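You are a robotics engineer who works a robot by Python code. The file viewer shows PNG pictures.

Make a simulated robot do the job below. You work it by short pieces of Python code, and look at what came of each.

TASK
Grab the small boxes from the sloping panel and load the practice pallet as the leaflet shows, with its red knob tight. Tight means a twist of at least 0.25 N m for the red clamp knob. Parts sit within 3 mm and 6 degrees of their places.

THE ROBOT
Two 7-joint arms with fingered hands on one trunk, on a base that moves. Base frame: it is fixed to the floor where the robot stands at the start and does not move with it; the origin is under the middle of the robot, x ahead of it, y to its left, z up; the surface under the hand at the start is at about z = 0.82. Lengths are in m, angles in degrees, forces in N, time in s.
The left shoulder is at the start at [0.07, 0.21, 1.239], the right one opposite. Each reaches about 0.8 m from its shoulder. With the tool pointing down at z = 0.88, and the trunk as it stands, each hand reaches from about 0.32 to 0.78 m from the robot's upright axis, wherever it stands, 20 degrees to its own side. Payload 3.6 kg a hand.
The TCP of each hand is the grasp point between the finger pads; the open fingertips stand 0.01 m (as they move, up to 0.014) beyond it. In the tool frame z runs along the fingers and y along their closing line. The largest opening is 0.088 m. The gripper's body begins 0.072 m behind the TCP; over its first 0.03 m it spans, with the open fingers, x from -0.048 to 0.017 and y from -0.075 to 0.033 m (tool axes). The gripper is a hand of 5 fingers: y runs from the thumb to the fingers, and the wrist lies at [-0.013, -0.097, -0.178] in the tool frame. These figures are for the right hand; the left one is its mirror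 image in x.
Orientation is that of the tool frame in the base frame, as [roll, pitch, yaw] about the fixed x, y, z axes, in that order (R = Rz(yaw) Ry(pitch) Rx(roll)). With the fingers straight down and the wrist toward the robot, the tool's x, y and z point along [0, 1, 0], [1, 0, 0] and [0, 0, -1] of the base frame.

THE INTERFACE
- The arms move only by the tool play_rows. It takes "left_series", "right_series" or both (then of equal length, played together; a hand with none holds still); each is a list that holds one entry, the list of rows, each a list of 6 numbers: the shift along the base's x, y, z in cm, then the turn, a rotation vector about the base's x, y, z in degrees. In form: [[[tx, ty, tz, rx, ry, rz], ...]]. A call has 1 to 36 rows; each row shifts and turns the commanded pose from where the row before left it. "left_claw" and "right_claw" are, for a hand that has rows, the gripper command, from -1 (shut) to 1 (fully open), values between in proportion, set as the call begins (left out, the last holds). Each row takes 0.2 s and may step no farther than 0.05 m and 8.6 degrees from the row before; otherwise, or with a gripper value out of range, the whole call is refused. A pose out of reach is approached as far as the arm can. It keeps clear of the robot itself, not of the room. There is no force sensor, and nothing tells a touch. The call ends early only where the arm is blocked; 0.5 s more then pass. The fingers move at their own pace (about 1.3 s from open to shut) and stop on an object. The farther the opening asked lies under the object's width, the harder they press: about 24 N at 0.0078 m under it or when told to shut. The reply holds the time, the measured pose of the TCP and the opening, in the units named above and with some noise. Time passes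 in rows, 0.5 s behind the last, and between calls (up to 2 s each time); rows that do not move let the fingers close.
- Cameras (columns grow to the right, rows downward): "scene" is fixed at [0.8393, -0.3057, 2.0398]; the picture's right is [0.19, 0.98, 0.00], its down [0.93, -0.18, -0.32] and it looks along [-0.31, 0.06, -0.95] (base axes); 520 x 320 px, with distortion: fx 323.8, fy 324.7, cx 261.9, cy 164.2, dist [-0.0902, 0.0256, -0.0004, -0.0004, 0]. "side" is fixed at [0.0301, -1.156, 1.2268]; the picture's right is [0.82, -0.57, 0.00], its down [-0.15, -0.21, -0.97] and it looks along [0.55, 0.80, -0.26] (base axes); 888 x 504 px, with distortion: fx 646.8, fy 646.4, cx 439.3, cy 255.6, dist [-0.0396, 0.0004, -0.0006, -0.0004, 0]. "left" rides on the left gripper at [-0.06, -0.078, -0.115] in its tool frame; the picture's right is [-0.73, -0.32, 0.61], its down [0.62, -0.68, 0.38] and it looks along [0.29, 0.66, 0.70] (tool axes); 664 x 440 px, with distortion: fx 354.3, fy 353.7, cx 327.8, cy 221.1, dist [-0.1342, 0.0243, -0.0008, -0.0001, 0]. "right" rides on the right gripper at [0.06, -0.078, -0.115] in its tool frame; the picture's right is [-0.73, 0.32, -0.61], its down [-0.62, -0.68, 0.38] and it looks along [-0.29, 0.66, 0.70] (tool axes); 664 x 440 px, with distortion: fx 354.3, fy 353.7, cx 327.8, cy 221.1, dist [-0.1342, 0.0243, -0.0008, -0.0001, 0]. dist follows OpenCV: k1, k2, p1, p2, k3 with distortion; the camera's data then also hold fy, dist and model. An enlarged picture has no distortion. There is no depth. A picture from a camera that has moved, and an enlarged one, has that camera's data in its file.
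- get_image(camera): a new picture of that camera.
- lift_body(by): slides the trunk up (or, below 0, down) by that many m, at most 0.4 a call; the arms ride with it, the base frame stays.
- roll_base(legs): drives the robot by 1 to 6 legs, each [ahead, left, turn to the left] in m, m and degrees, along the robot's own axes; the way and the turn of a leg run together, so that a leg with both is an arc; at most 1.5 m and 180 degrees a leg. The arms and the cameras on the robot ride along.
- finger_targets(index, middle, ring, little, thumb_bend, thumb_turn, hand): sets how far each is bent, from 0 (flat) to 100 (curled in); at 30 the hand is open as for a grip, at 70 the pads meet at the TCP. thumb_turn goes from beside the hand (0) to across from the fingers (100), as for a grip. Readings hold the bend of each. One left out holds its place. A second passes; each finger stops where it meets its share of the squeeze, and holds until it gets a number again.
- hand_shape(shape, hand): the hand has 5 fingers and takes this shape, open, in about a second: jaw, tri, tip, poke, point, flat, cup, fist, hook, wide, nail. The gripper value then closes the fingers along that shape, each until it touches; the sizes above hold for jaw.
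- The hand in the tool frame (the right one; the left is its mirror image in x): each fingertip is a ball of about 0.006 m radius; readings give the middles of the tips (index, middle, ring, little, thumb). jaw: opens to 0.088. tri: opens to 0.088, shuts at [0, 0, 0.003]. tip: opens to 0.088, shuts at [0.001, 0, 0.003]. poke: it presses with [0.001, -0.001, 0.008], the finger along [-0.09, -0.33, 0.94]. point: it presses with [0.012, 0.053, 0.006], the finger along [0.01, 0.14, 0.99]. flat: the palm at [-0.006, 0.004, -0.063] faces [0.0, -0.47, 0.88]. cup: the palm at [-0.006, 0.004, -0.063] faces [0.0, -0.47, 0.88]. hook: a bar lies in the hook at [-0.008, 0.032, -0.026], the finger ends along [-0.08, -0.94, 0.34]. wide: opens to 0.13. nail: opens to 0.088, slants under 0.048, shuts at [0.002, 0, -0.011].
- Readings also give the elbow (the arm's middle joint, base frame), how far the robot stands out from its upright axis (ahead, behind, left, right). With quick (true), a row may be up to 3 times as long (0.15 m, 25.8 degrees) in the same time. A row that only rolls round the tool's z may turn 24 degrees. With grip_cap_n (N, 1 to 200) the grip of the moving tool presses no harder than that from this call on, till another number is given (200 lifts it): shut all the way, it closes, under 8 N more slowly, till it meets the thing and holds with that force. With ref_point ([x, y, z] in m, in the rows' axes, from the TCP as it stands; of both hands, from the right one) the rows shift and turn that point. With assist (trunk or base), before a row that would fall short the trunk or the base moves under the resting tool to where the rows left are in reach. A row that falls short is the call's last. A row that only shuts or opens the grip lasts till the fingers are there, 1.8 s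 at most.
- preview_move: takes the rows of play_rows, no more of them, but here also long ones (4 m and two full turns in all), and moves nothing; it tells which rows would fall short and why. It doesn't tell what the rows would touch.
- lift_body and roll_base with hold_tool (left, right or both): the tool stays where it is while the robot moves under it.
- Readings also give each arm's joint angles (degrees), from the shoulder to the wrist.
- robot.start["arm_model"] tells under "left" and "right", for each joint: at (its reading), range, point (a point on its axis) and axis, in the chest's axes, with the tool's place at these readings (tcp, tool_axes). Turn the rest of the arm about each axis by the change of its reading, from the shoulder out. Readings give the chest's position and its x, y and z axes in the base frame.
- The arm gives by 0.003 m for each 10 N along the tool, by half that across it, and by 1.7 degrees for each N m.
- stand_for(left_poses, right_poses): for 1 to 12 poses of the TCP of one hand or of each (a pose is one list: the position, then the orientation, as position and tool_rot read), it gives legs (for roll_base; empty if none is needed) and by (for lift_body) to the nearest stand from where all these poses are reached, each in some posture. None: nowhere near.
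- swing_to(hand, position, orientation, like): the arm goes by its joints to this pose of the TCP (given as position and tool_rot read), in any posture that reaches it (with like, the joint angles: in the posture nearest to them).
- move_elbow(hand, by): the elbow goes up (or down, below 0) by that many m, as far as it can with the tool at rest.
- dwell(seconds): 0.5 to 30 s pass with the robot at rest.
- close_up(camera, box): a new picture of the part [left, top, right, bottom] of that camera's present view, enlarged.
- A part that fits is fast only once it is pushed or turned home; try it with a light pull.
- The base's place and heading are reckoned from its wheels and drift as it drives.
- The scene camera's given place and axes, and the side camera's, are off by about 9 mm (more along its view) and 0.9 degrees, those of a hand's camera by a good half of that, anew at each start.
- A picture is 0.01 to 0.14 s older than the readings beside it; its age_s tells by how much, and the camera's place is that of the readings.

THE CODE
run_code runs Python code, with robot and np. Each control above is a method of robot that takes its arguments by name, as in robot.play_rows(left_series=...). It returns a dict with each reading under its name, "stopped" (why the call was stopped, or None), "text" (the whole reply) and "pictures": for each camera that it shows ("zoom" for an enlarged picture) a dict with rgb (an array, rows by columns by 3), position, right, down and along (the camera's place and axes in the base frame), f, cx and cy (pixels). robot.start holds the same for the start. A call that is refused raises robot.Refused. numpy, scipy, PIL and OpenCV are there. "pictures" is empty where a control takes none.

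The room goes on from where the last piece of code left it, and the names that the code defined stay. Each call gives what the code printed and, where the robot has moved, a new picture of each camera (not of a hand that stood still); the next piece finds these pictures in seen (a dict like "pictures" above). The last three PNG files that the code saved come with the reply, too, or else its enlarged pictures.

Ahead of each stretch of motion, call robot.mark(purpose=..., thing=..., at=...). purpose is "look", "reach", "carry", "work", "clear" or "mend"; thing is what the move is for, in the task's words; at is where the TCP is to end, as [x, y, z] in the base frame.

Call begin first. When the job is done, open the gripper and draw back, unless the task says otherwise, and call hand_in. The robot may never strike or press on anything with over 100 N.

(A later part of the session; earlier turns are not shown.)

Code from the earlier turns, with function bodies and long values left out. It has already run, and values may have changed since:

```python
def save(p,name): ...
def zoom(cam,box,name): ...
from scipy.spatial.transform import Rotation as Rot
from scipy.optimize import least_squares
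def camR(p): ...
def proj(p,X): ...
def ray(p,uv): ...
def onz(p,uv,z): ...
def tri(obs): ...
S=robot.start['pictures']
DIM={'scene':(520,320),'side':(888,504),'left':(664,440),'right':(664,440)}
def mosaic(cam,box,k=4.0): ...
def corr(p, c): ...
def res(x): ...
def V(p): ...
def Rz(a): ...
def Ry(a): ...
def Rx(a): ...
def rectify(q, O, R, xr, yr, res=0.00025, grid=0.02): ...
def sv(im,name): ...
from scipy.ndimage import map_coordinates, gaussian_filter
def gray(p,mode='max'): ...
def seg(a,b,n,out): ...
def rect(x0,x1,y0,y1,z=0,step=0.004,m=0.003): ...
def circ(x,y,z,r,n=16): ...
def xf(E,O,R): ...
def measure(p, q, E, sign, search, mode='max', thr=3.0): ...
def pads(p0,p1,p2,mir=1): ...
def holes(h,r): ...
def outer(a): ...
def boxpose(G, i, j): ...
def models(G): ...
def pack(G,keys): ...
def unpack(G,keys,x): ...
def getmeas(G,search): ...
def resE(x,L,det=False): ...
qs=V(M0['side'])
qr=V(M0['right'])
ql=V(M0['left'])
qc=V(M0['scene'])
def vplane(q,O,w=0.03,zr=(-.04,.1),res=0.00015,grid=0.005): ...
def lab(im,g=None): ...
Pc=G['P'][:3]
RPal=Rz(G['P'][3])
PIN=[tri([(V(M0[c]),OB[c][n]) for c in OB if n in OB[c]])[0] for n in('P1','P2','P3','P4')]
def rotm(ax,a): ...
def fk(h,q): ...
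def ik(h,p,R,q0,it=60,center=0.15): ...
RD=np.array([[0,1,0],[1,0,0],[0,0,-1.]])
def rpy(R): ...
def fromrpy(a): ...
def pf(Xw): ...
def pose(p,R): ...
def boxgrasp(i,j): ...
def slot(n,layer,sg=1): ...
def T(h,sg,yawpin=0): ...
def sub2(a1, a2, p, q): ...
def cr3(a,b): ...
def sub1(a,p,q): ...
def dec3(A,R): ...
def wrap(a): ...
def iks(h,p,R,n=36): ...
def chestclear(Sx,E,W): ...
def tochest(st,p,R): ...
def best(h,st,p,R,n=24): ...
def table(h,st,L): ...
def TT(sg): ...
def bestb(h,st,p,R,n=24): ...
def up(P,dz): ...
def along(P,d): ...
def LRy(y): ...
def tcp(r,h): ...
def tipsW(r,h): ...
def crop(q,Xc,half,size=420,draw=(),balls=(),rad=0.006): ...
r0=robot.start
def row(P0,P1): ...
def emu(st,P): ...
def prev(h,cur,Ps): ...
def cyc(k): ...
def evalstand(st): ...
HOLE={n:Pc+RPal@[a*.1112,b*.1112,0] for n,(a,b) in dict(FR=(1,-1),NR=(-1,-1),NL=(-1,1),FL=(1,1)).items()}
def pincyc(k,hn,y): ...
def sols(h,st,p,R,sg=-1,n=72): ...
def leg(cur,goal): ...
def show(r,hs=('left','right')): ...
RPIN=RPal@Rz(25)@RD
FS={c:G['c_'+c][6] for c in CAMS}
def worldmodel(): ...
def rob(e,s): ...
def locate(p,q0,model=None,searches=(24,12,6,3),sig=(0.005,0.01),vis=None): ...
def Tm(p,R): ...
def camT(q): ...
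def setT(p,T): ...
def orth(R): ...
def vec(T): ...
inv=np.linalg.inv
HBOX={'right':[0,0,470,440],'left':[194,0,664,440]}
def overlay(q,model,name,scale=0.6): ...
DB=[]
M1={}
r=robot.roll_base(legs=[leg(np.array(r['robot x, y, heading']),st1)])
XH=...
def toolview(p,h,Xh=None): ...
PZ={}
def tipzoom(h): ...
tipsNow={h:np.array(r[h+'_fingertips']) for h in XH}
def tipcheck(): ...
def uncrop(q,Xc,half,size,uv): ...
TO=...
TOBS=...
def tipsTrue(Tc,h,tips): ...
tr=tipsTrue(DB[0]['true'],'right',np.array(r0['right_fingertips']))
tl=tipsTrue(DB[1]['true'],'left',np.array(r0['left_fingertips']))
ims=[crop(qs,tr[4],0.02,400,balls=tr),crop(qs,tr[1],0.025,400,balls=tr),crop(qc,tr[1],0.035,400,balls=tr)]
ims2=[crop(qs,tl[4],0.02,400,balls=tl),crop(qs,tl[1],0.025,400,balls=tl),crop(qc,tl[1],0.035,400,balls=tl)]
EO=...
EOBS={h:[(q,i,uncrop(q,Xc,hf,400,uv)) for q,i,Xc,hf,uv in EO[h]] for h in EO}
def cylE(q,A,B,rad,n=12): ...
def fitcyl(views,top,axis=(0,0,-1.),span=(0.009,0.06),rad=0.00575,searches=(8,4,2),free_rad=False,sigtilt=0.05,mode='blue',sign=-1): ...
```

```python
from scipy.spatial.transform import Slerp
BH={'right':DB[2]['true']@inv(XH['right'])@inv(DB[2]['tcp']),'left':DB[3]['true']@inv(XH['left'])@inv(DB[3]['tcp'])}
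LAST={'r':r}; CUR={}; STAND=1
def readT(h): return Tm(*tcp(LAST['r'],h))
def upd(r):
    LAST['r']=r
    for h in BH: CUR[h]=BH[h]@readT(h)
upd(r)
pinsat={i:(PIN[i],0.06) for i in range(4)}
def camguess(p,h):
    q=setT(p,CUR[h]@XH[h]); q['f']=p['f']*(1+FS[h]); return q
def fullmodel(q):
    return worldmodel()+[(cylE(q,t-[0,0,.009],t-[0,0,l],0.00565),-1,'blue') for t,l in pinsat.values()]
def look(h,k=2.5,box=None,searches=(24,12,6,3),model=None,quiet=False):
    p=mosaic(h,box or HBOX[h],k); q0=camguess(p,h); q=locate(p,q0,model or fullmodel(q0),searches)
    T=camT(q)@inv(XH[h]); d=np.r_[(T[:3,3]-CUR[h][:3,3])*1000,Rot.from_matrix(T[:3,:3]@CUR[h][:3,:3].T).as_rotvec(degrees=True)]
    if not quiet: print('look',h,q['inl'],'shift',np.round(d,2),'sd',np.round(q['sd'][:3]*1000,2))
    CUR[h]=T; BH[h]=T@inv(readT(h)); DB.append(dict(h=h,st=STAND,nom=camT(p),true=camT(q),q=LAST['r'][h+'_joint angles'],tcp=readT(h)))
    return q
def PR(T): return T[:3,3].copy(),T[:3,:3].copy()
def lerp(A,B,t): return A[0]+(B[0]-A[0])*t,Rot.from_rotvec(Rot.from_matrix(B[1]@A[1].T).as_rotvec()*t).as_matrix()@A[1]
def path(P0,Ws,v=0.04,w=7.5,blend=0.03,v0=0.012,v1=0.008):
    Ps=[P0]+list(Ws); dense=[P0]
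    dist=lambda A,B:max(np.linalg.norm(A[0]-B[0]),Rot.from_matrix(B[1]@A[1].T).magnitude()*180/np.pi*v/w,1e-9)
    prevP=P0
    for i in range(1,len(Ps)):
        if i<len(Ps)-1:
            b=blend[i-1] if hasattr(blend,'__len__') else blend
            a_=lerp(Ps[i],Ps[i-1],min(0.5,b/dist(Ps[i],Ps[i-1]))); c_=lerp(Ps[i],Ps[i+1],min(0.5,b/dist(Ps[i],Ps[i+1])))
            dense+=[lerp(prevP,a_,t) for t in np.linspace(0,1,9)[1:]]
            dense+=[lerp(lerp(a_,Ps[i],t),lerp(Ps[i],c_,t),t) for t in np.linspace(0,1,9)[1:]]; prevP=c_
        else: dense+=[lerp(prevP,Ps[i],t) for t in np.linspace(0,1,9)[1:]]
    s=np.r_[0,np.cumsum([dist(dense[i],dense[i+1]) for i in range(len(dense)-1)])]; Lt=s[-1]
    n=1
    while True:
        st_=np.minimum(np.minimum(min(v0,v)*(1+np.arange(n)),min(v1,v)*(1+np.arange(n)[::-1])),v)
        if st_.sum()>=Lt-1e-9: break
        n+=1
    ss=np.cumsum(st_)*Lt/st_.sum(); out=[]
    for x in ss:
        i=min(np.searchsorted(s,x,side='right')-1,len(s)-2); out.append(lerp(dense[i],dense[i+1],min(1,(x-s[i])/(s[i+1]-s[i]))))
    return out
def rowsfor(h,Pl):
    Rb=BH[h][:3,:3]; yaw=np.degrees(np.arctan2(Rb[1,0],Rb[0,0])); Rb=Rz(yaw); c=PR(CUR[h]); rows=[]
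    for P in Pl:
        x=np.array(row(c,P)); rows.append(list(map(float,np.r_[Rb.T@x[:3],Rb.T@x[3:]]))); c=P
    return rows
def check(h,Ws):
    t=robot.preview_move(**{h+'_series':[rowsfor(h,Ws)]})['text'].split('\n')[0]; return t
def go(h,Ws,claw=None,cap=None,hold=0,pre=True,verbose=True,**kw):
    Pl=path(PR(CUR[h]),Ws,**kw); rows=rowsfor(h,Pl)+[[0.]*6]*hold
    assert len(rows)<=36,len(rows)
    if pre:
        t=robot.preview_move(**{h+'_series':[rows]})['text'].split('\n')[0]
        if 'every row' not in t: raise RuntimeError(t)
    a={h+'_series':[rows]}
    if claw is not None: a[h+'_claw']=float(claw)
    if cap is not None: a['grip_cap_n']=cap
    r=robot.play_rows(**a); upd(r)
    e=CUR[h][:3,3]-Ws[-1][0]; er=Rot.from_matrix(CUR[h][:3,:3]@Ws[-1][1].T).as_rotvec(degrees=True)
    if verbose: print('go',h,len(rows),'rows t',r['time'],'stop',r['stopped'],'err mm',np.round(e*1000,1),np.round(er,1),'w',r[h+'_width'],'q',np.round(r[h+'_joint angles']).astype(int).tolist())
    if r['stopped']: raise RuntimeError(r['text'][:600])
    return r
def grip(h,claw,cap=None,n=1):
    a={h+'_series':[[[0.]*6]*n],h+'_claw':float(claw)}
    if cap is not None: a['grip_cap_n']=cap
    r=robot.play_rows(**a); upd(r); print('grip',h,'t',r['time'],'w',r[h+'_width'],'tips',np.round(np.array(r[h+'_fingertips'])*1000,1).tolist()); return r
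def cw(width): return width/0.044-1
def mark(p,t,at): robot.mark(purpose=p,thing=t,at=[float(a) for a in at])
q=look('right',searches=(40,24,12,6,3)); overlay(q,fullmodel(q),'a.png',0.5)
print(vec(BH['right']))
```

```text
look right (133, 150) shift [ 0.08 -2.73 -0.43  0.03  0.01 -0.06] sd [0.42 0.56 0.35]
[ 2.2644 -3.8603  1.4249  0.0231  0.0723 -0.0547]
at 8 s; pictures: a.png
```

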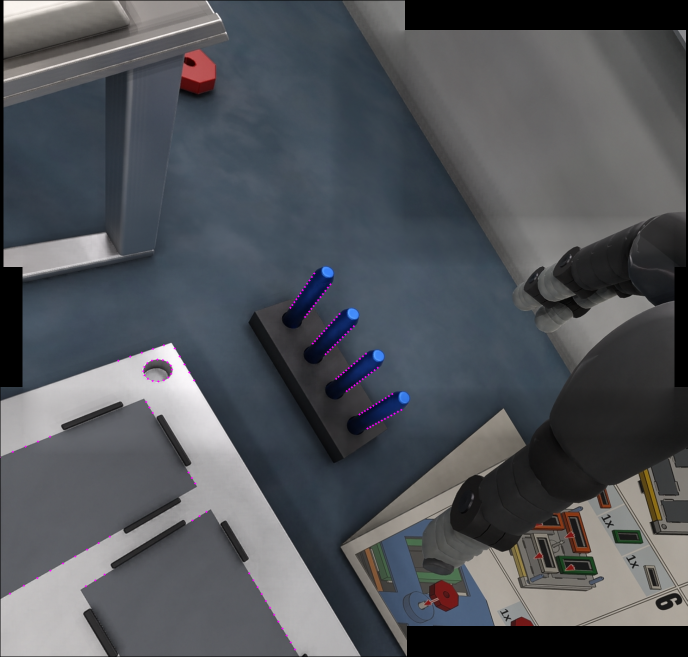

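```python
KV=[q,look('left')]
def pingrasp(i,R=None):
    R=RPIN if R is None else R
    return PIN[i]-[0,0,0.025]-R@[0,0.001,0],R
g=pingrasp(3)
mark('reach','blue corner pin',g[0])
r=go('right',[up(g,0.075),up(g,0.042)],claw=cw(0.03))
print(r['right_fingertips'])
def zat(cam,Xc,half,fixed=True):
    base=V(dict(S[cam],cam=cam)) if cam in('scene','side') else camguess(S[cam],cam)
    c=proj(base,Xc)[0]; W,H=DIM[cam]; hp=half*base['f']/((np.array(Xc)-base['position'])@base['along']); hh=max(hp,H/12.); hw=hh*W/H
    hh=min(hh,H/2); hw=min(hw,W/2); c=np.clip(c,[hw,hh],[W-hw,H-hh])
    p=robot.close_up(camera=cam,box=[int(c[0]-hw),int(c[1]-hh),int(c[0]+hw),int(c[1]+hh)])['pictures']['zoom']; p['cam']=cam
    return V(p) if cam in('scene','side') else camguess(p,cam)
def tipsNowW(h): return np.array(LAST['r'][h+'_fingertips'])@CUR[h][:3,:3].T+CUR[h][:3,3]
def peek(h,Xc=None,half=0.04,cams=None,size=450,draw=(),balls=True,name='a.png'):
    Xc=CUR[h][:3,3] if Xc is None else Xc
    zs=[zat(c,Xc,half) for c in (cams or ['side','scene',h])]
    sv(np.hstack([crop(z,Xc,half,size,draw=draw,balls=tipsNowW(h) if balls else ()) for z in zs]),name); return zs
q=look('right'); zs=peek('right',CUR['right'][:3,3]-[0,0,.01])
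```

```text
look left (282, 298) shift [-2.08 -1.99  0.45 -0.03 -0.19  0.15] sd [0.16 0.29 0.16]
go right 7 rows t 10.5 stop None err mm [-4.   0.2  1.1] [-0.  -0.1 -0.1] w 0.0285 q [72, 43, -100, 61, 90, -27, -2]
[[0.0065, 0.0201, 0.0035], [-0.0064, 0.0206, 0.003], [-0.0214, -0.0055, -0.0469], [-0.0306, -0.0076, -0.0519], [0.0004, -0.0221, 0.0025]]
look right (63, 118) shift [ 1.17 -0.07  0.66 -0.03  0.17 -0.08] sd [0.2  0.29 0.19]
at 10 s; pictures: scene, right, side, a.png
```

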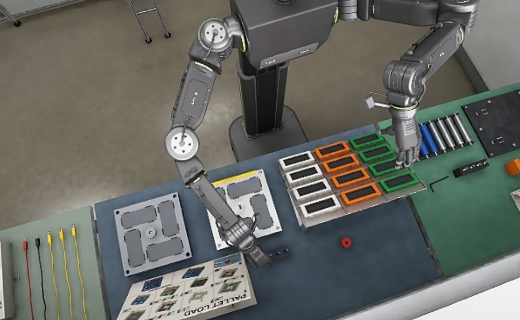

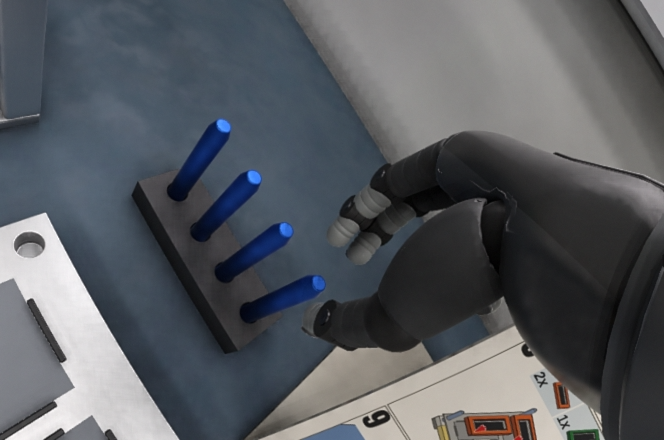

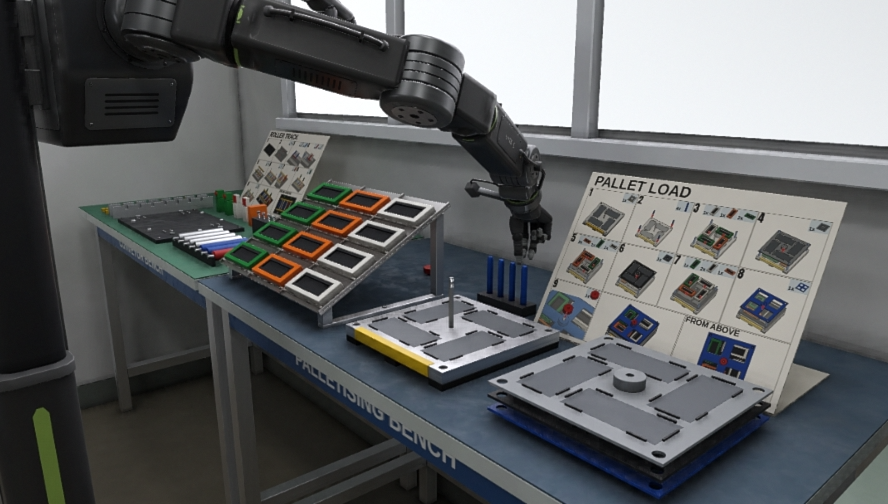

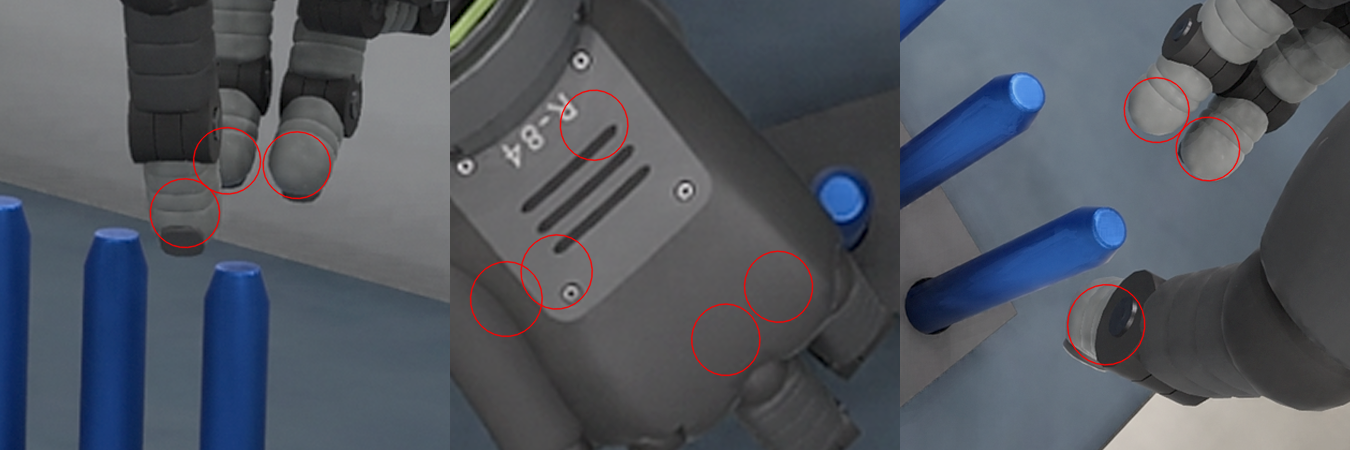

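```python
rr=robot.get_image(camera='right'); print(rr.keys())
print(vec(CUR['right'])[:3],g[0]*1000)
r=go('right',[up(g,0.028),g],v=0.015)
q=look('right',searches=(12,6,3)); print((CUR['right'][:3,3]-g[0])*1000); zs=peek('right',cams=['side','right'])
```

```text
dict_keys(['stopped', 'text', 'taken', 'pictures'])
[ 801.4147 -303.6249  934.1919] [ 804.2121 -303.7769  890.4516]
go right 4 rows t 11.8 stop None err mm [ 1.9  1.3 -0.3] [-0.1 -0.3  0.3] w 0.0285 q [66, 38, -97, 51, 97, -24, -13]
look right (52, 114) shift [-2.23 -1.05  2.09 -0.12 -0.36  0.03] sd [0.15 0.19 0.14]
[-0.3136  0.2909  1.8064]
at 12 s; pictures: scene, right, side, a.png
```

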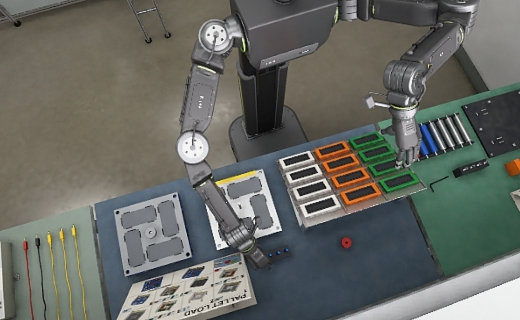

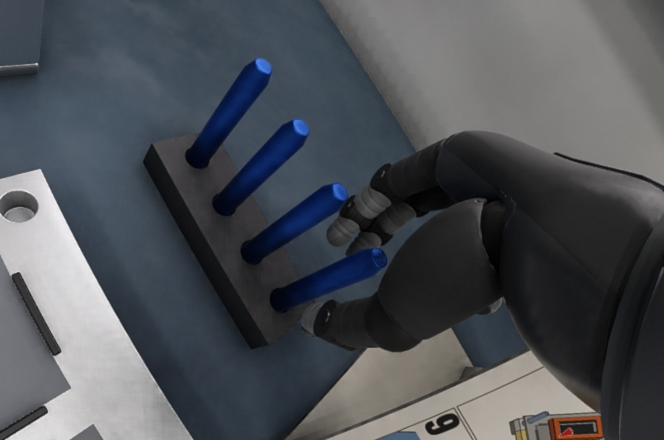

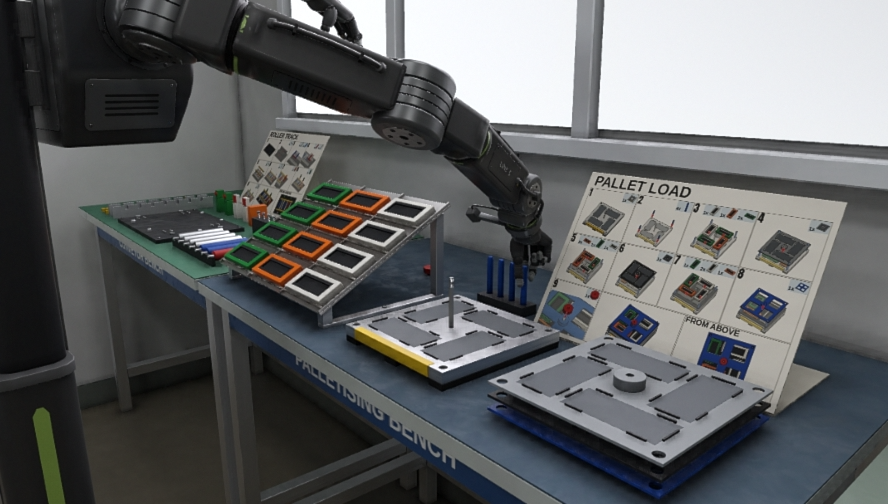

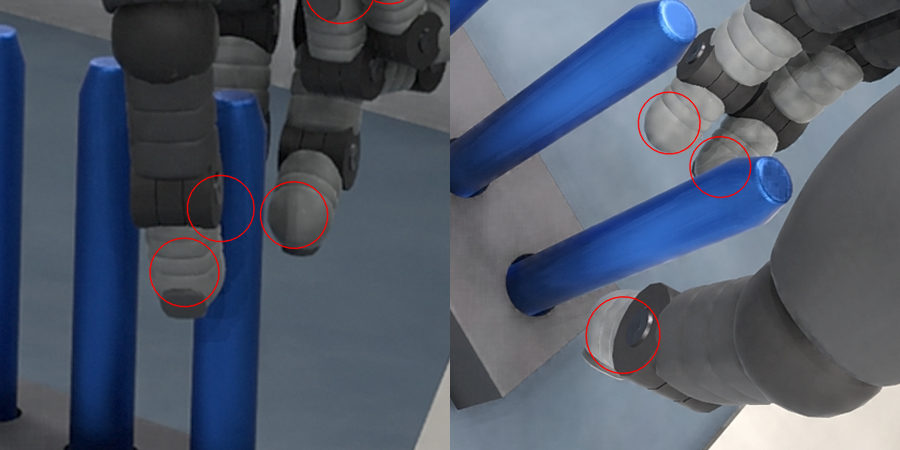

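```python
def gray(p,mode='max'):
    key='g_'+mode
    if key not in p:
        a=p['rgb'].astype(np.float32)
        g={'max':lambda:a.max(2),'mean':lambda:a.mean(2),'blue':lambda:a[...,2]-a[...,0],'red':lambda:a[...,0]-a[...,1],'sat':lambda:a.max(2)-a.min(2),'r':lambda:a[...,0],'g':lambda:a[...,1],
           'nb':lambda:100*(a[...,0]+6)/(a[...,2]+a[...,0]+12)*2}[mode]()
        p[key]=gaussian_filter(g,0.8)
    return p[key]
_fitcyl=fitcyl
def fitpin(views,top,**k): return _fitcyl(views,top,mode='r',sign=1,**k)
for i in range(4):
    vs=[qs,qr,KV[0]]+([M1['right']] if i<3 else [])+([ql] if i>0 else [])
    t,a,rr,info=fitpin(vs,PIN[i],free_rad=True); print(t,a,rr,info); PIN[i]=t
pinsat={i:(PIN[i],0.06) for i in range(4)}
def fullmodel(q):
    return worldmodel()+[(cylE(q,t-[0,0,.009],t-[0,0,l],0.00575),1,'r') for t,l in pinsat.values()]
q=look('right',searches=(12,6,3)); print((CUR['right'][:3,3]-g[0])*1000,rpy(CUR['right'][:3,:3]),LAST['r']['right_tool_rot'],vec(BH['right']))
overlay(q,fullmodel(q),'a.png',0.6)
```

```text
[ 0.797  -0.2142  0.9156] [-0.     -0.0002 -1.    ] 0.0057555123669892115 [(24, 0.06), (24, 0.02), (24, 0.05), (24, 0.02)]
[ 0.7996 -0.244   0.9154] [ 0.0009  0.0008 -1.    ] 0.005786611044469767 [(24, 0.06), (24, 0.05), (24, 0.05), (24, 0.06), (24, 0.09)]
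[ 0.8022 -0.2736  0.9158] [ 0.0019  0.0008 -1.    ] 0.00577383431127612 [(24, 0.06), (24, 0.06), (24, 0.03), (24, 0.05), (24, 0.09)]
[ 0.805  -0.3032  0.9155] [-0.0001  0.0003 -1.    ] 0.005723051008142756 [(24, 0.07), (24, 0.05), (24, 0.06), (24, 0.07)]
look right (84, 127) shift [ 0.17 -0.07 -0.49  0.03  0.25 -0.02] sd [0.13 0.16 0.11]
[-0.1446  0.2215  1.3143] [179.7725   0.3156 120.4739] [179.6, 0.3, 120.6] [ 0.5554 -5.9852  3.9813 -0.1011  0.1407 -0.127 ]
at 12 s; pictures: a.png
```

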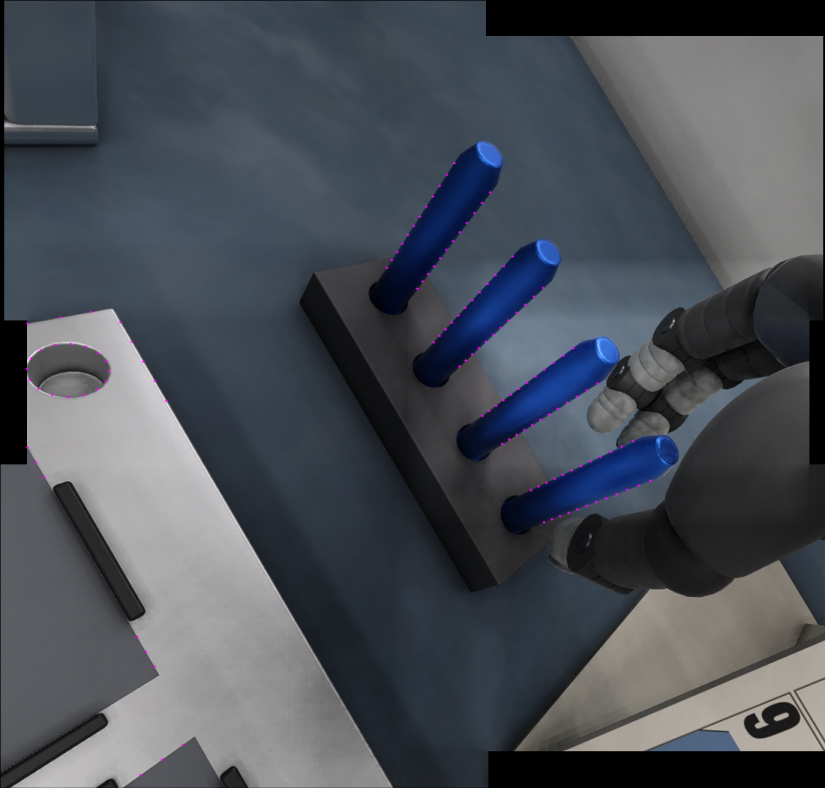

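```python
r=grip('right',-1,cap=15)
zs=peek('right',cams=['side','right'],name='a.png')
mark('carry','blue corner pin',HOLE['FR']+[0,0,0.05])
c=PR(CUR['right'])
r=go('right',[up(c,0.045)],v=0.02,v0=0.008,v1=0.012); print(r['right_fingertips'])
del pinsat[3]
q=look('right',searches=(12,6,3))
zs=peek('right',CUR['right'][:3,3]-[0,0,.02],half=0.055,cams=['side','right'],size=600,name='b.png')
```

```text
grip right t 13.4 w 0.0026 tips [[7.1, 8.1, 2.5], [-8.0, 8.5, 3.9], [-21.6, -5.1, -49.1], [-30.5, -7.1, -53.5], [-0.4, -7.3, 2.8]]
go right 4 rows t 14.8 stop None err mm [0.1 0.4 2.2] [0. 0. 0.] w 0.0021 q [73, 42, -101, 60, 92, -26, -4]
[[0.0071, 0.0081, 0.0025], [-0.0068, 0.0084, 0.0039], [-0.0211, -0.0051, -0.0537], [-0.0304, -0.0055, -0.0591], [0.001, -0.0072, 0.0027]]
look right (88, 105) shift [ 0.42  0.18 -1.99 -0.04  0.2   0.03] sd [0.23 0.33 0.23]
at 15 s; pictures: scene, right, side, a.png, b.png
```

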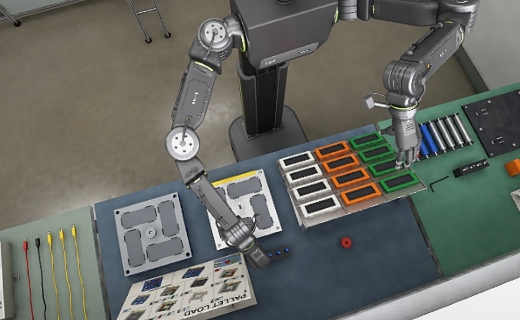

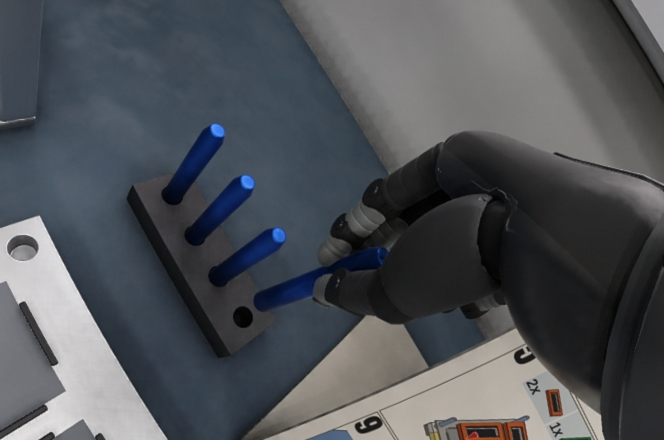

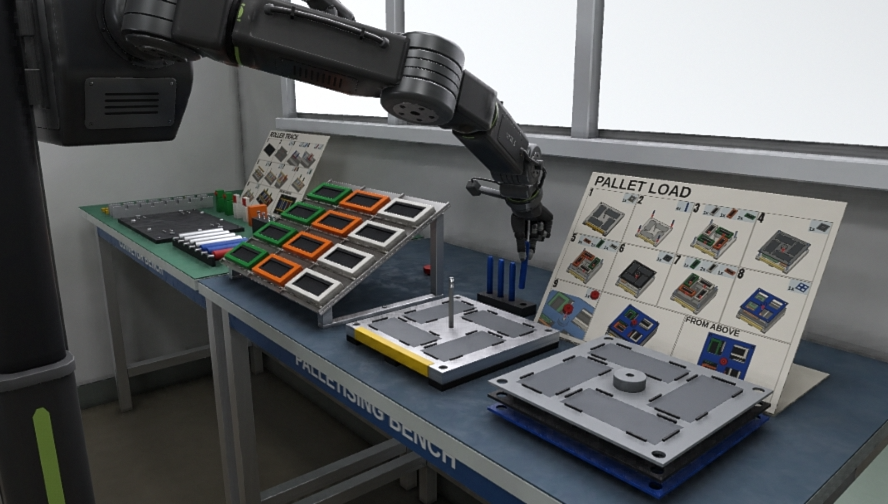

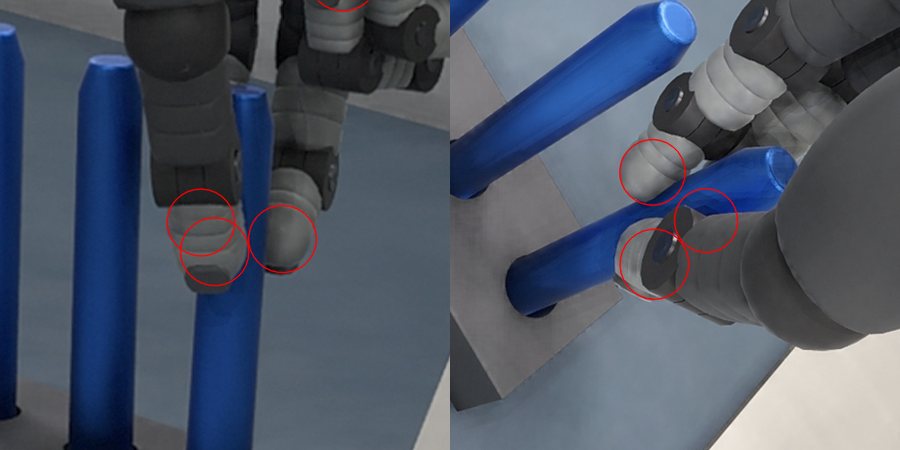

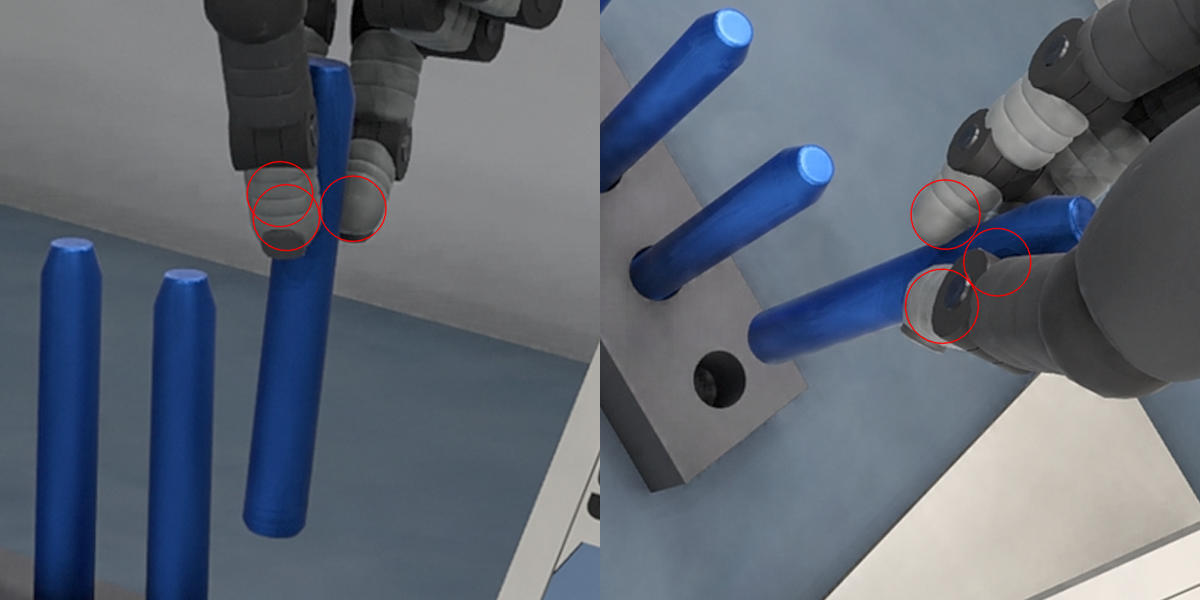

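```python
Xc=CUR['right'][:3,3]-[0,0,.02]
uS=lambda uv:uncrop(zs[0],Xc,0.055,600,uv); uH=lambda uv:uncrop(zs[1],Xc,0.055,600,uv)
top=tri([(zs[0],uS((330,64))),(zs[1],uH((482,218)))]); bot=tri([(zs[0],uS((274,527))),(zs[1],uH((172,338)))]); print(top,bot)
ax=bot[0]-top[0]; Lp=np.linalg.norm(ax); ax/=Lp; print(Lp,ax)
zs[0]['span']=(0.042,0.082); zs[1]['span']=(0.045,0.082); zs[1]['sk']=2
t,a,rr,info=fitpin(zs,top[0],axis=ax,searches=(10,5,3),sigtilt=0.2); print(t,a,info)
def ring(c,a,rad):
    e1=np.cross(a,[0,1,0.]); e1/=np.linalg.norm(e1); e2=np.cross(a,e1); th=np.linspace(0,2*np.pi,32)[:,None]; return c+rad*(np.cos(th)*e1+np.sin(th)*e2)
dr=[ring(t,a,0.0037),ring(t+a*0.088,a,0.005),ring(t+a*0.087,a,0.00575)]
sv(np.hstack([crop(z,Xc,0.055,600,draw=dr) for z in zs]),'a.png')
Rt=CUR['right'][:3,:3]; print(Rt.T@a,Rt.T@(t-CUR['right'][:3,3]))
```

```text
(array([ 0.8095, -0.3029,  0.9605]), [0.0005516652694920433, 0.0005516652694921326]) (array([ 0.8037, -0.2992,  0.873 ]), [0.0002780925255864897, 0.00027809252558672694])
0.0877783650479245 [-0.0665  0.0413 -0.9969]
[ 0.8087 -0.3031  0.9605] [-0.0597  0.0477 -0.9971] [(24, 0.05), (24, 0.05)]
[ 0.0757 -0.0279  0.9967] [-0.0024  0.0032 -0.0234]
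at 15 s; pictures: a.png
```

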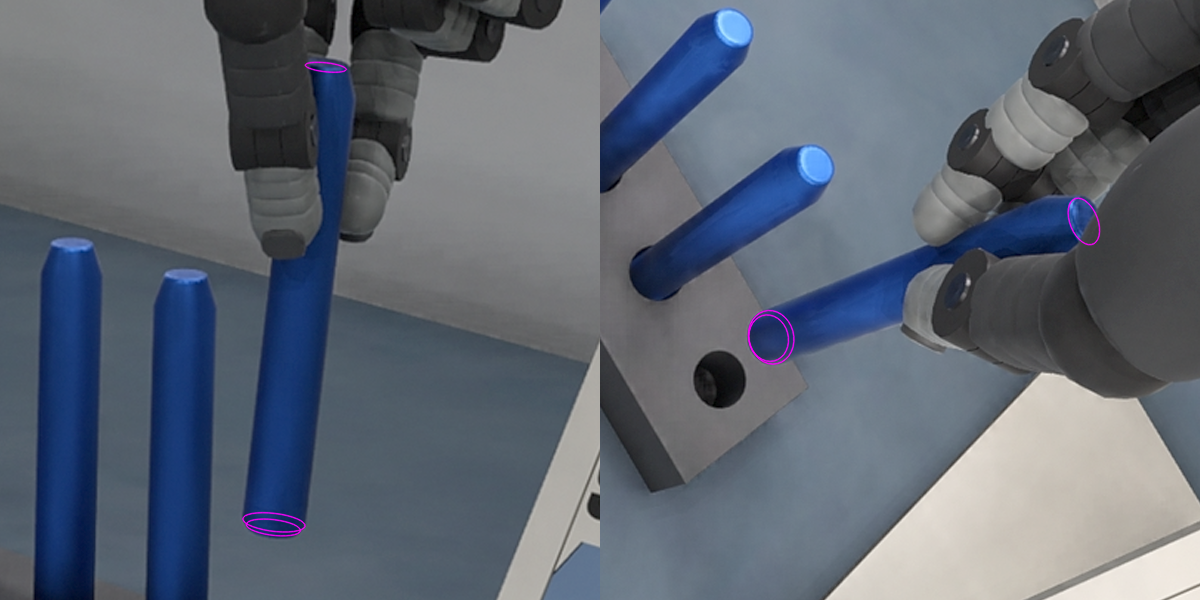

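```python
def align(a,b):
    v=np.cross(a,b); s=np.linalg.norm(v); return rotm(v/s,np.arctan2(s,a@b)) if s>1e-9 else np.eye(3)
def setpin(t,a):
    T=CUR['right']; HELD['a']=T[:3,:3].T@a; HELD['b']=T[:3,:3].T@(t+a*0.088-T[:3,3])
HELD={}; setpin(t,a)
def pinpose(hn,dz,R0):
    R=align(R0@HELD['a'],np.array([0,0,-1.]))@R0
    return HOLE[hn]+[0,0,dz]-R@HELD['b'],R
def measpin(show_=True):
    T=CUR['right']; a=T[:3,:3]@HELD['a']; b=T[:3,:3]@HELD['b']+T[:3,3]; Xc=b-a*0.03
    zs=[zat('side',Xc,0.05),zat('right',Xc,0.04)]
    zs[0]['span']=(0.044,0.084); zs[1]['span']=(0.048,0.084); zs[1]['sk']=2
    t,a,rr,info=fitpin(zs,b-a*0.088,axis=a,searches=(12,6,3),sigtilt=0.2); setpin(t,a)
    print('pin bottom',t+a*0.088,'tilt',np.round(np.degrees(a[:2]),2),info,'in hand',HELD['a'],HELD['b'])
    if show_: sv(np.hstack([crop(z,t+a*0.07,0.035,450,draw=[ring(t+a*0.087,a,0.00575),ring(t+a*0.05,a,0.00575)]) for z in zs]),'a.png')
    return t+a*0.088,a
s=pinpose('FR',0.006,RPal@Rz(20)@RD); c=PR(CUR['right'])
via=(Pc+RPal@[0.135,-0.01,0]+[0,0,c[0][2]-Pc[2]+0.004],lerp(c,s,0.5)[1])
r=go('right',[via,up(s,0.016),s],blend=[0.04,0.012])
q=look('right',searches=(12,6,3))
b,a=measpin(); print((b-HOLE['FR'])*1000)
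sv(crop(KV[0],HOLE['FL'],0.012,400,draw=[ring(HOLE['FL']-[0,0,d],np.array([0,0,1.]),0.0065) for d in(0,0.014,0.016)]),'b.png')
```

```text
go right 8 rows t 16.9 stop None err mm [ 0.3 -1.8  0.6] [ 0.2  0.  -0.2] w 0.0014 q [74, 66, -110, 79, 81, -16, 5]
look right (104, 118) shift [-1.17  2.89  0.35  0.1  -0.31  0.14] sd [0.17 0.16 0.09]
pin bottom [ 0.7248 -0.4444  0.8603] tilt [-7.81 -0.96] [(23, 0.03), (24, 0.06)] in hand [ 0.1153 -0.1642  0.9797] [ 0.0071 -0.0033  0.063 ]
[-5.504   2.2379  7.8377]
at 17 s; pictures: scene, right, side, a.png, b.png
```

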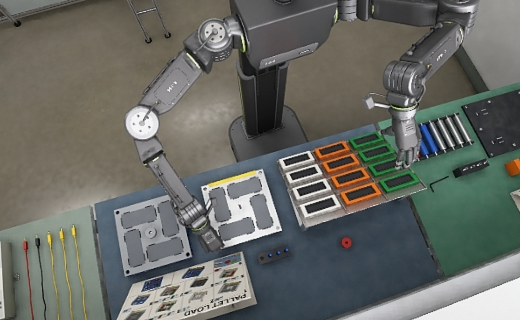

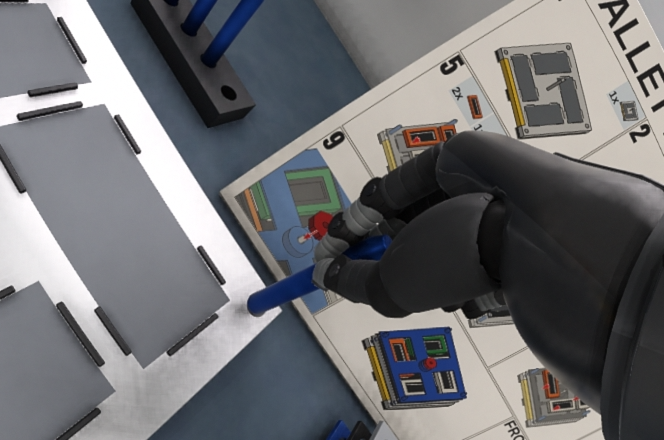

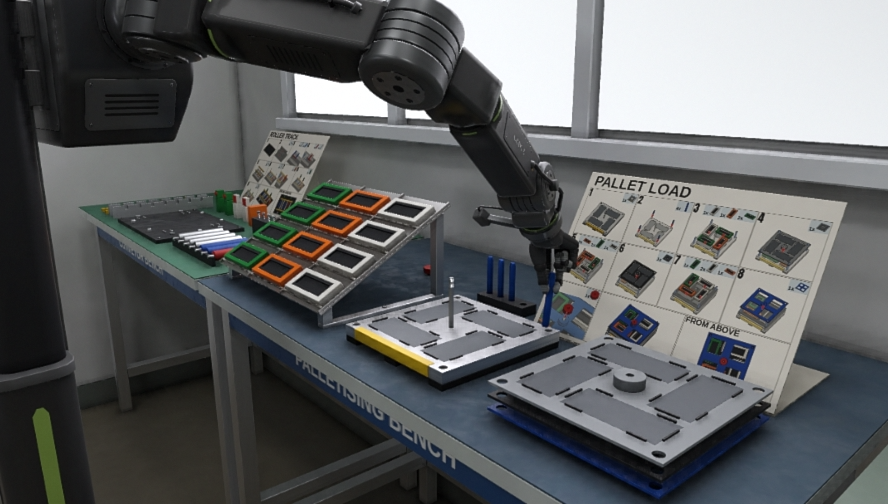

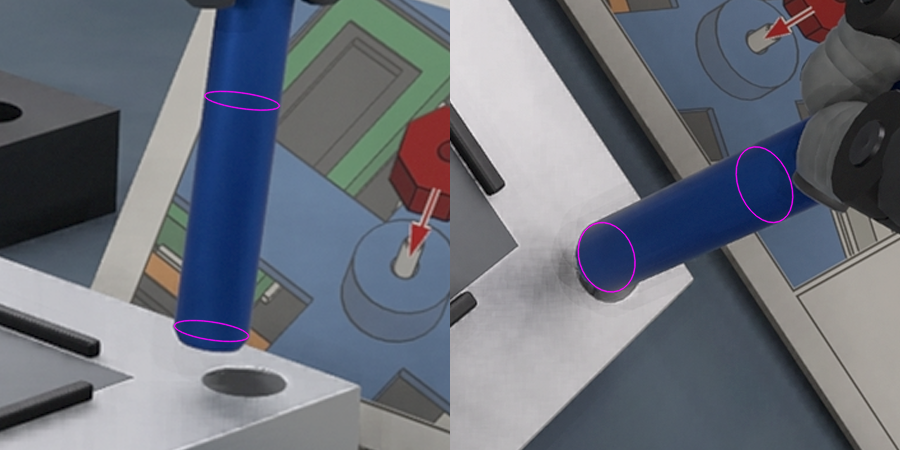

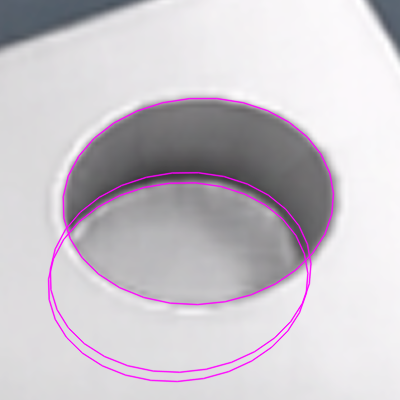

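```python
def endfit(z,b,a,search=14):
    v=z['position']-b; v-=a*(v@a); v/=np.linalg.norm(v); w=np.cross(a,v); th=np.linspace(-0.6,0.6,9)[:,None]
    E=np.c_[b+0.0049*(np.cos(th)*v+np.sin(th)*w),-np.sin(th)*v+np.cos(th)*w,np.tile(a,(9,1))]
    m,n,ok=measure(z,z,E,1,search,'r',thr=2)
    if ok.sum()<3: return 0.
    d=((proj(z,E[:,:3]+a*0.001)-proj(z,E[:,:3]))*n).sum(1); return float(np.median((((m-proj(z,E[:,:3]))*n).sum(1)/d)[ok])*0.001)
def measpin(show_=True,srch=(12,6,3)):
    T=CUR['right']; a=T[:3,:3]@HELD['a']; b=T[:3,:3]@HELD['b']+T[:3,3]; Xc=b-a*0.03
    zs=[zat('side',Xc,0.05),zat('right',Xc,0.04)]
    zs[0]['span']=(0.044,0.083); zs[1]['span']=(0.048,0.083); zs[1]['sk']=2
    t,a,rr,info=fitpin(zs,b-a*0.088,axis=a,searches=srch,sigtilt=0.2); e=endfit(zs[0],t+a*0.088,a); t=t+a*e; setpin(t,a)
    print('pin bottom',t+a*0.088,'tilt',np.round(np.degrees(a[:2]),2),info,'end',round(e*1000,1),'in hand',HELD['a'],HELD['b'])
    if show_: sv(np.hstack([crop(z,t+a*0.07,0.03,400,draw=[ring(t+a*0.088,a,0.0049),ring(t+a*0.05,a,0.00575)]) for z in zs]),'a.png')
    return t+a*0.088,a
b,a=measpin(False)
s=pinpose('FR',0.003,CUR['right'][:3,:3])
r=go('right',[s],v=0.01,w=4); print(r['right_fingertips'])
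q=look('right',searches=(12,6,3))
b,a=measpin(); print((b-HOLE['FR'])*1000)
```

```text
pin bottom [ 0.7247 -0.4444  0.8593] tilt [-7.77 -0.95] [(23, 0.03), (24, 0.08)] end 1.0 in hand [ 0.1153 -0.1635  0.9798] [ 0.0072 -0.0034  0.064 ]
go right 3 rows t 18.0 stop None err mm [-1.9  2.1  1.4] [-0.   0.1 -0.1] w 0.0014 q [61, 69, -97, 83, 49, -10, 30]
[[0.0082, 0.0079, 0.0029], [-0.0086, 0.0089, 0.0038], [-0.0213, -0.0039, -0.055], [-0.0304, -0.0055, -0.0591], [0.0045, -0.0017, 0.0013]]
look right (108, 118) shift [ 0.7  -1.31 -0.42 -0.09 -0.07 -0.07] sd [0.14 0.18 0.08]
pin bottom [ 0.7286 -0.4466  0.8564] tilt [-0.54 -0.76] [(24, 0.04), (24, 0.07)] end -0.0 in hand [ 0.1091 -0.1759  0.9783] [ 0.0069 -0.004   0.0639]
[-1.6994  0.0414  3.9982]
at 18 s; pictures: scene, right, side, a.png
```

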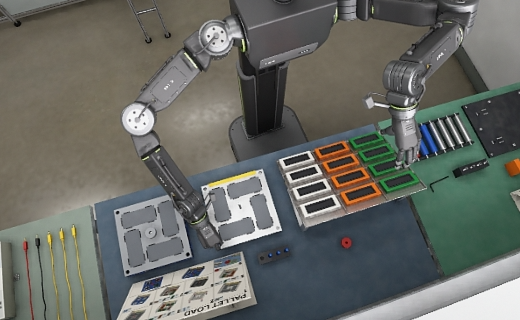

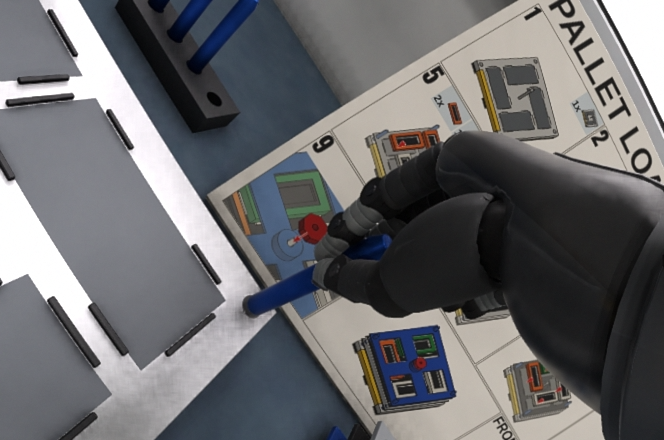

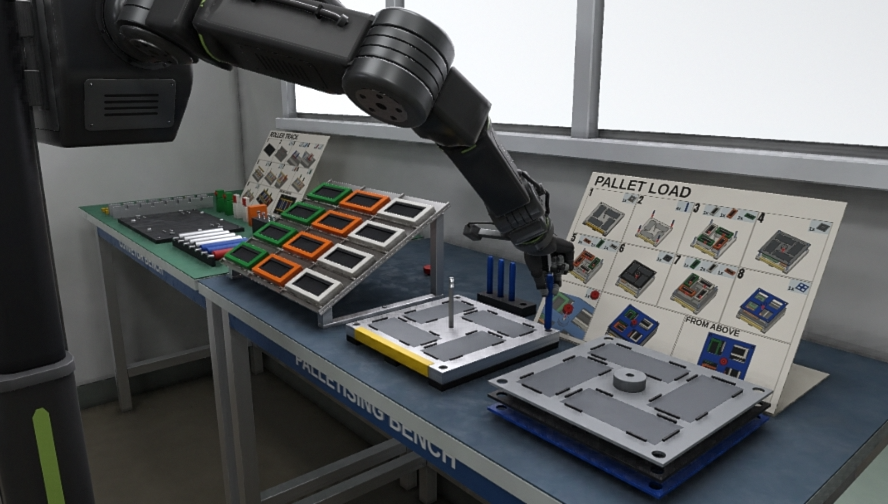

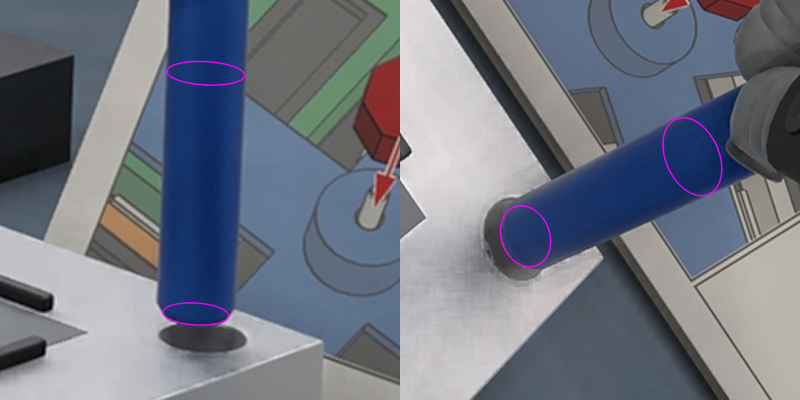

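```python
def pinmove(hn,dz):
    T=CUR['right']; return HOLE[hn]+[0,0,dz]-T[:3,:3]@HELD['b'],T[:3,:3].copy()
mark('work','blue corner pin',pinmove('FR',-0.016)[0])
r=go('right',[pinmove('FR',0.0025),pinmove('FR',-0.016)],v=0.004,v0=0.002,v1=0.003,blend=0.001); print(r['right_fingertips'])
q=look('right',searches=(12,6,3))
T=CUR['right']; print((T[:3,:3]@HELD['b']+T[:3,3]-HOLE['FR'])*1000)
def pinview(hn,name='a.png',top=0.0736):
    Xc=HOLE[hn]+[0,0,0.035]; zs=[zat('side',Xc,0.055),zat('right',Xc,0.05)]
    zs[0]['span']=(0.044,0.07); zs[1]['span']=(0.048,0.07); zs[1]['sk']=2
    t,a,rr,info=fitpin(zs,HOLE[hn]+[0,0,top],searches=(10,5,3),sigtilt=0.2); print('pin at mouth',(t+a*top-HOLE[hn])*1000,'tilt',np.degrees(a[:2]),info)
    sv(np.hstack([crop(z,Xc,0.05,550,draw=[ring(t,a,0.0037)]) for z in zs]),name); return zs
zs=pinview('FR')
```

```text
go right 6 rows t 19.8 stop None err mm [-0.3 -0.5 -1. ] [ 0.  -0.1 -0.2] w 0.0026 q [58, 67, -95, 79, 48, -8, 31]
[[0.0082, 0.0079, 0.0029], [-0.0092, 0.0087, 0.0039], [-0.0213, -0.0039, -0.055], [-0.0304, -0.0055, -0.0591], [0.0053, -0.0015, 0.0018]]
look right (86, 96) shift [ 0.31 -0.15  1.85  0.02 -0.03  0.11] sd [0.13 0.22 0.07]
[  0.1574  -0.5928 -15.1381]
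pin at mouth [ 0.3465 -0.3332  0.0027] tilt [-0.4845 -0.0814] [(24, 0.03), (24, 0.06)]
at 20 s; pictures: scene, right, side, a.png
```

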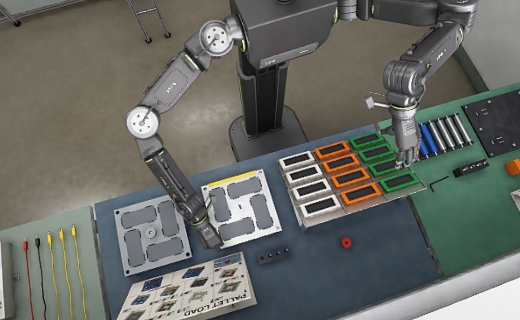

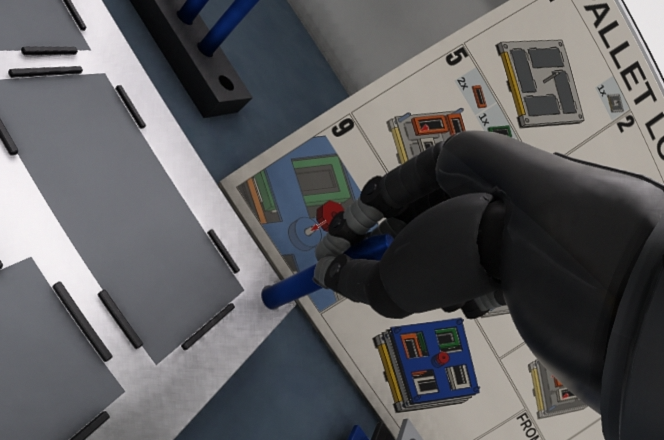

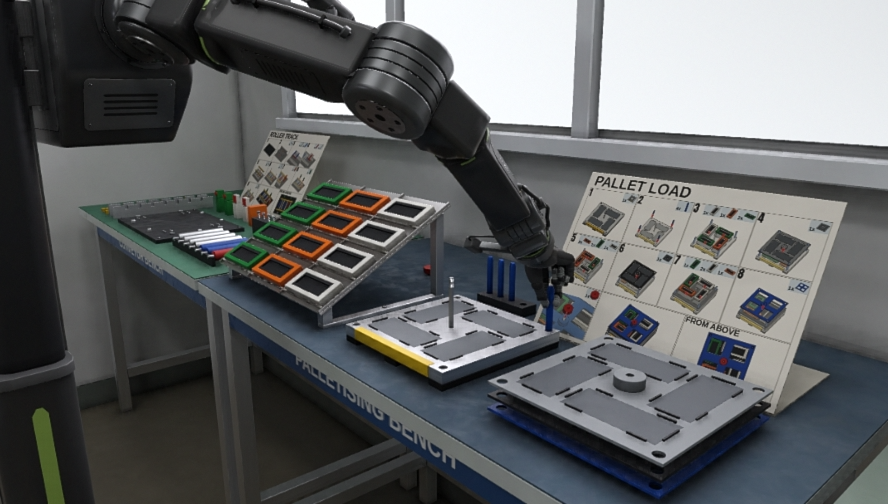

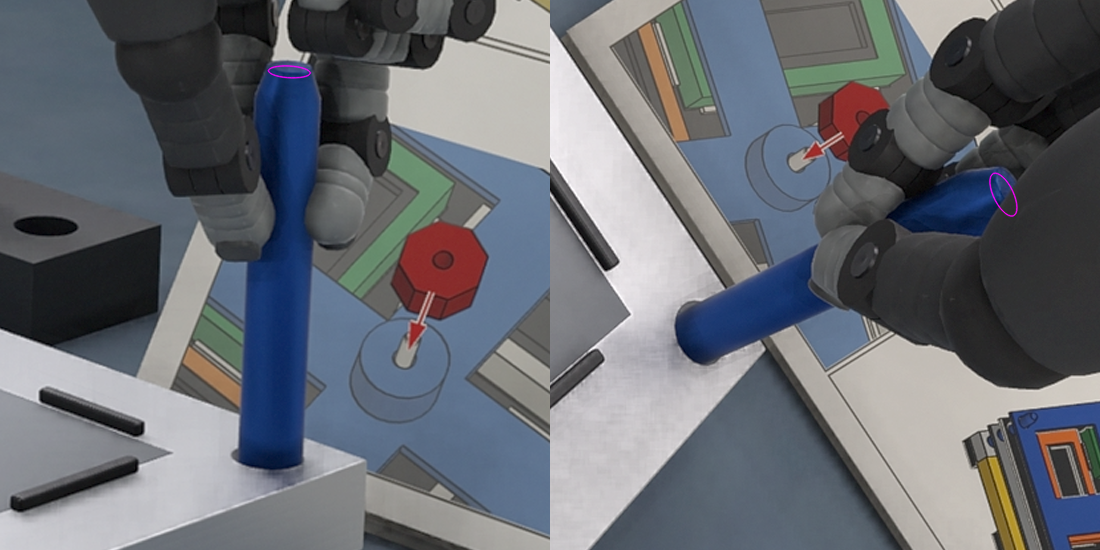

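```python
def pintop(hn,guess=0.074,z=None):
    z=z or zat('side',HOLE[hn]+[0,0,0.05],0.04); z['span']=(0.046,0.068)
    t,a,rr,info=fitpin([z],HOLE[hn]+[0,0,guess],searches=(8,4),sigtilt=0.02)
    v=z['position']-t; v[2]=0; v/=np.linalg.norm(v); w=np.cross([0,0,1],v); th=np.linspace(-0.6,0.6,9)[:,None]
    E=np.c_[t+0.0037*(-np.cos(th)*v+np.sin(th)*w),np.sin(th)*v+np.cos(th)*w,np.tile([0,0,1.],(9,1))]
    m,n,ok=measure(z,z,E,1,22,'nb',thr=2); d=((proj(z,E[:,:3]+[0,0,0.001])-proj(z,E[:,:3]))*n).sum(1)
    return round((t[2]-Pc[2])*1000+float(np.median((((m-proj(z,E[:,:3]))*n).sum(1)/d)[ok])),2),z
h0,z0=pintop('FR'); c=PR(CUR['right'])
r=go('right',[up(c,-0.003)],v=0.002,v0=0.002,v1=0.002); h1,z1=pintop('FR')
c=PR(CUR['right'])
r=go('right',[up(c,0.006)],v=0.003,v0=0.003,v1=0.003); h2,z2=pintop('FR')
print(h0,h1,h2)
sv(np.hstack([crop(z,HOLE['FR']+[0,0,0.05],0.035,400,draw=[ring(HOLE['FR']+[0,0,0.0743],np.array([0,0,1.]),0.0037)]) for z in(z0,z1,z2)]),'a.png')
```

```text
go right 2 rows t 20.7 stop None err mm [0.3 0.8 4.1] [ 0.2 -0.2  0.1] w 0.0027 q [57, 67, -95, 78, 47, -8, 31]
go right 2 rows t 22.4 stop None err mm [ 1.5 -0.6 -5.1] [-0.2  0.4  0.1] w 0.0021 q [58, 67, -95, 79, 48, -8, 31]
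73.92 72.71 73.55
at 22 s; pictures: scene, side, a.png
```

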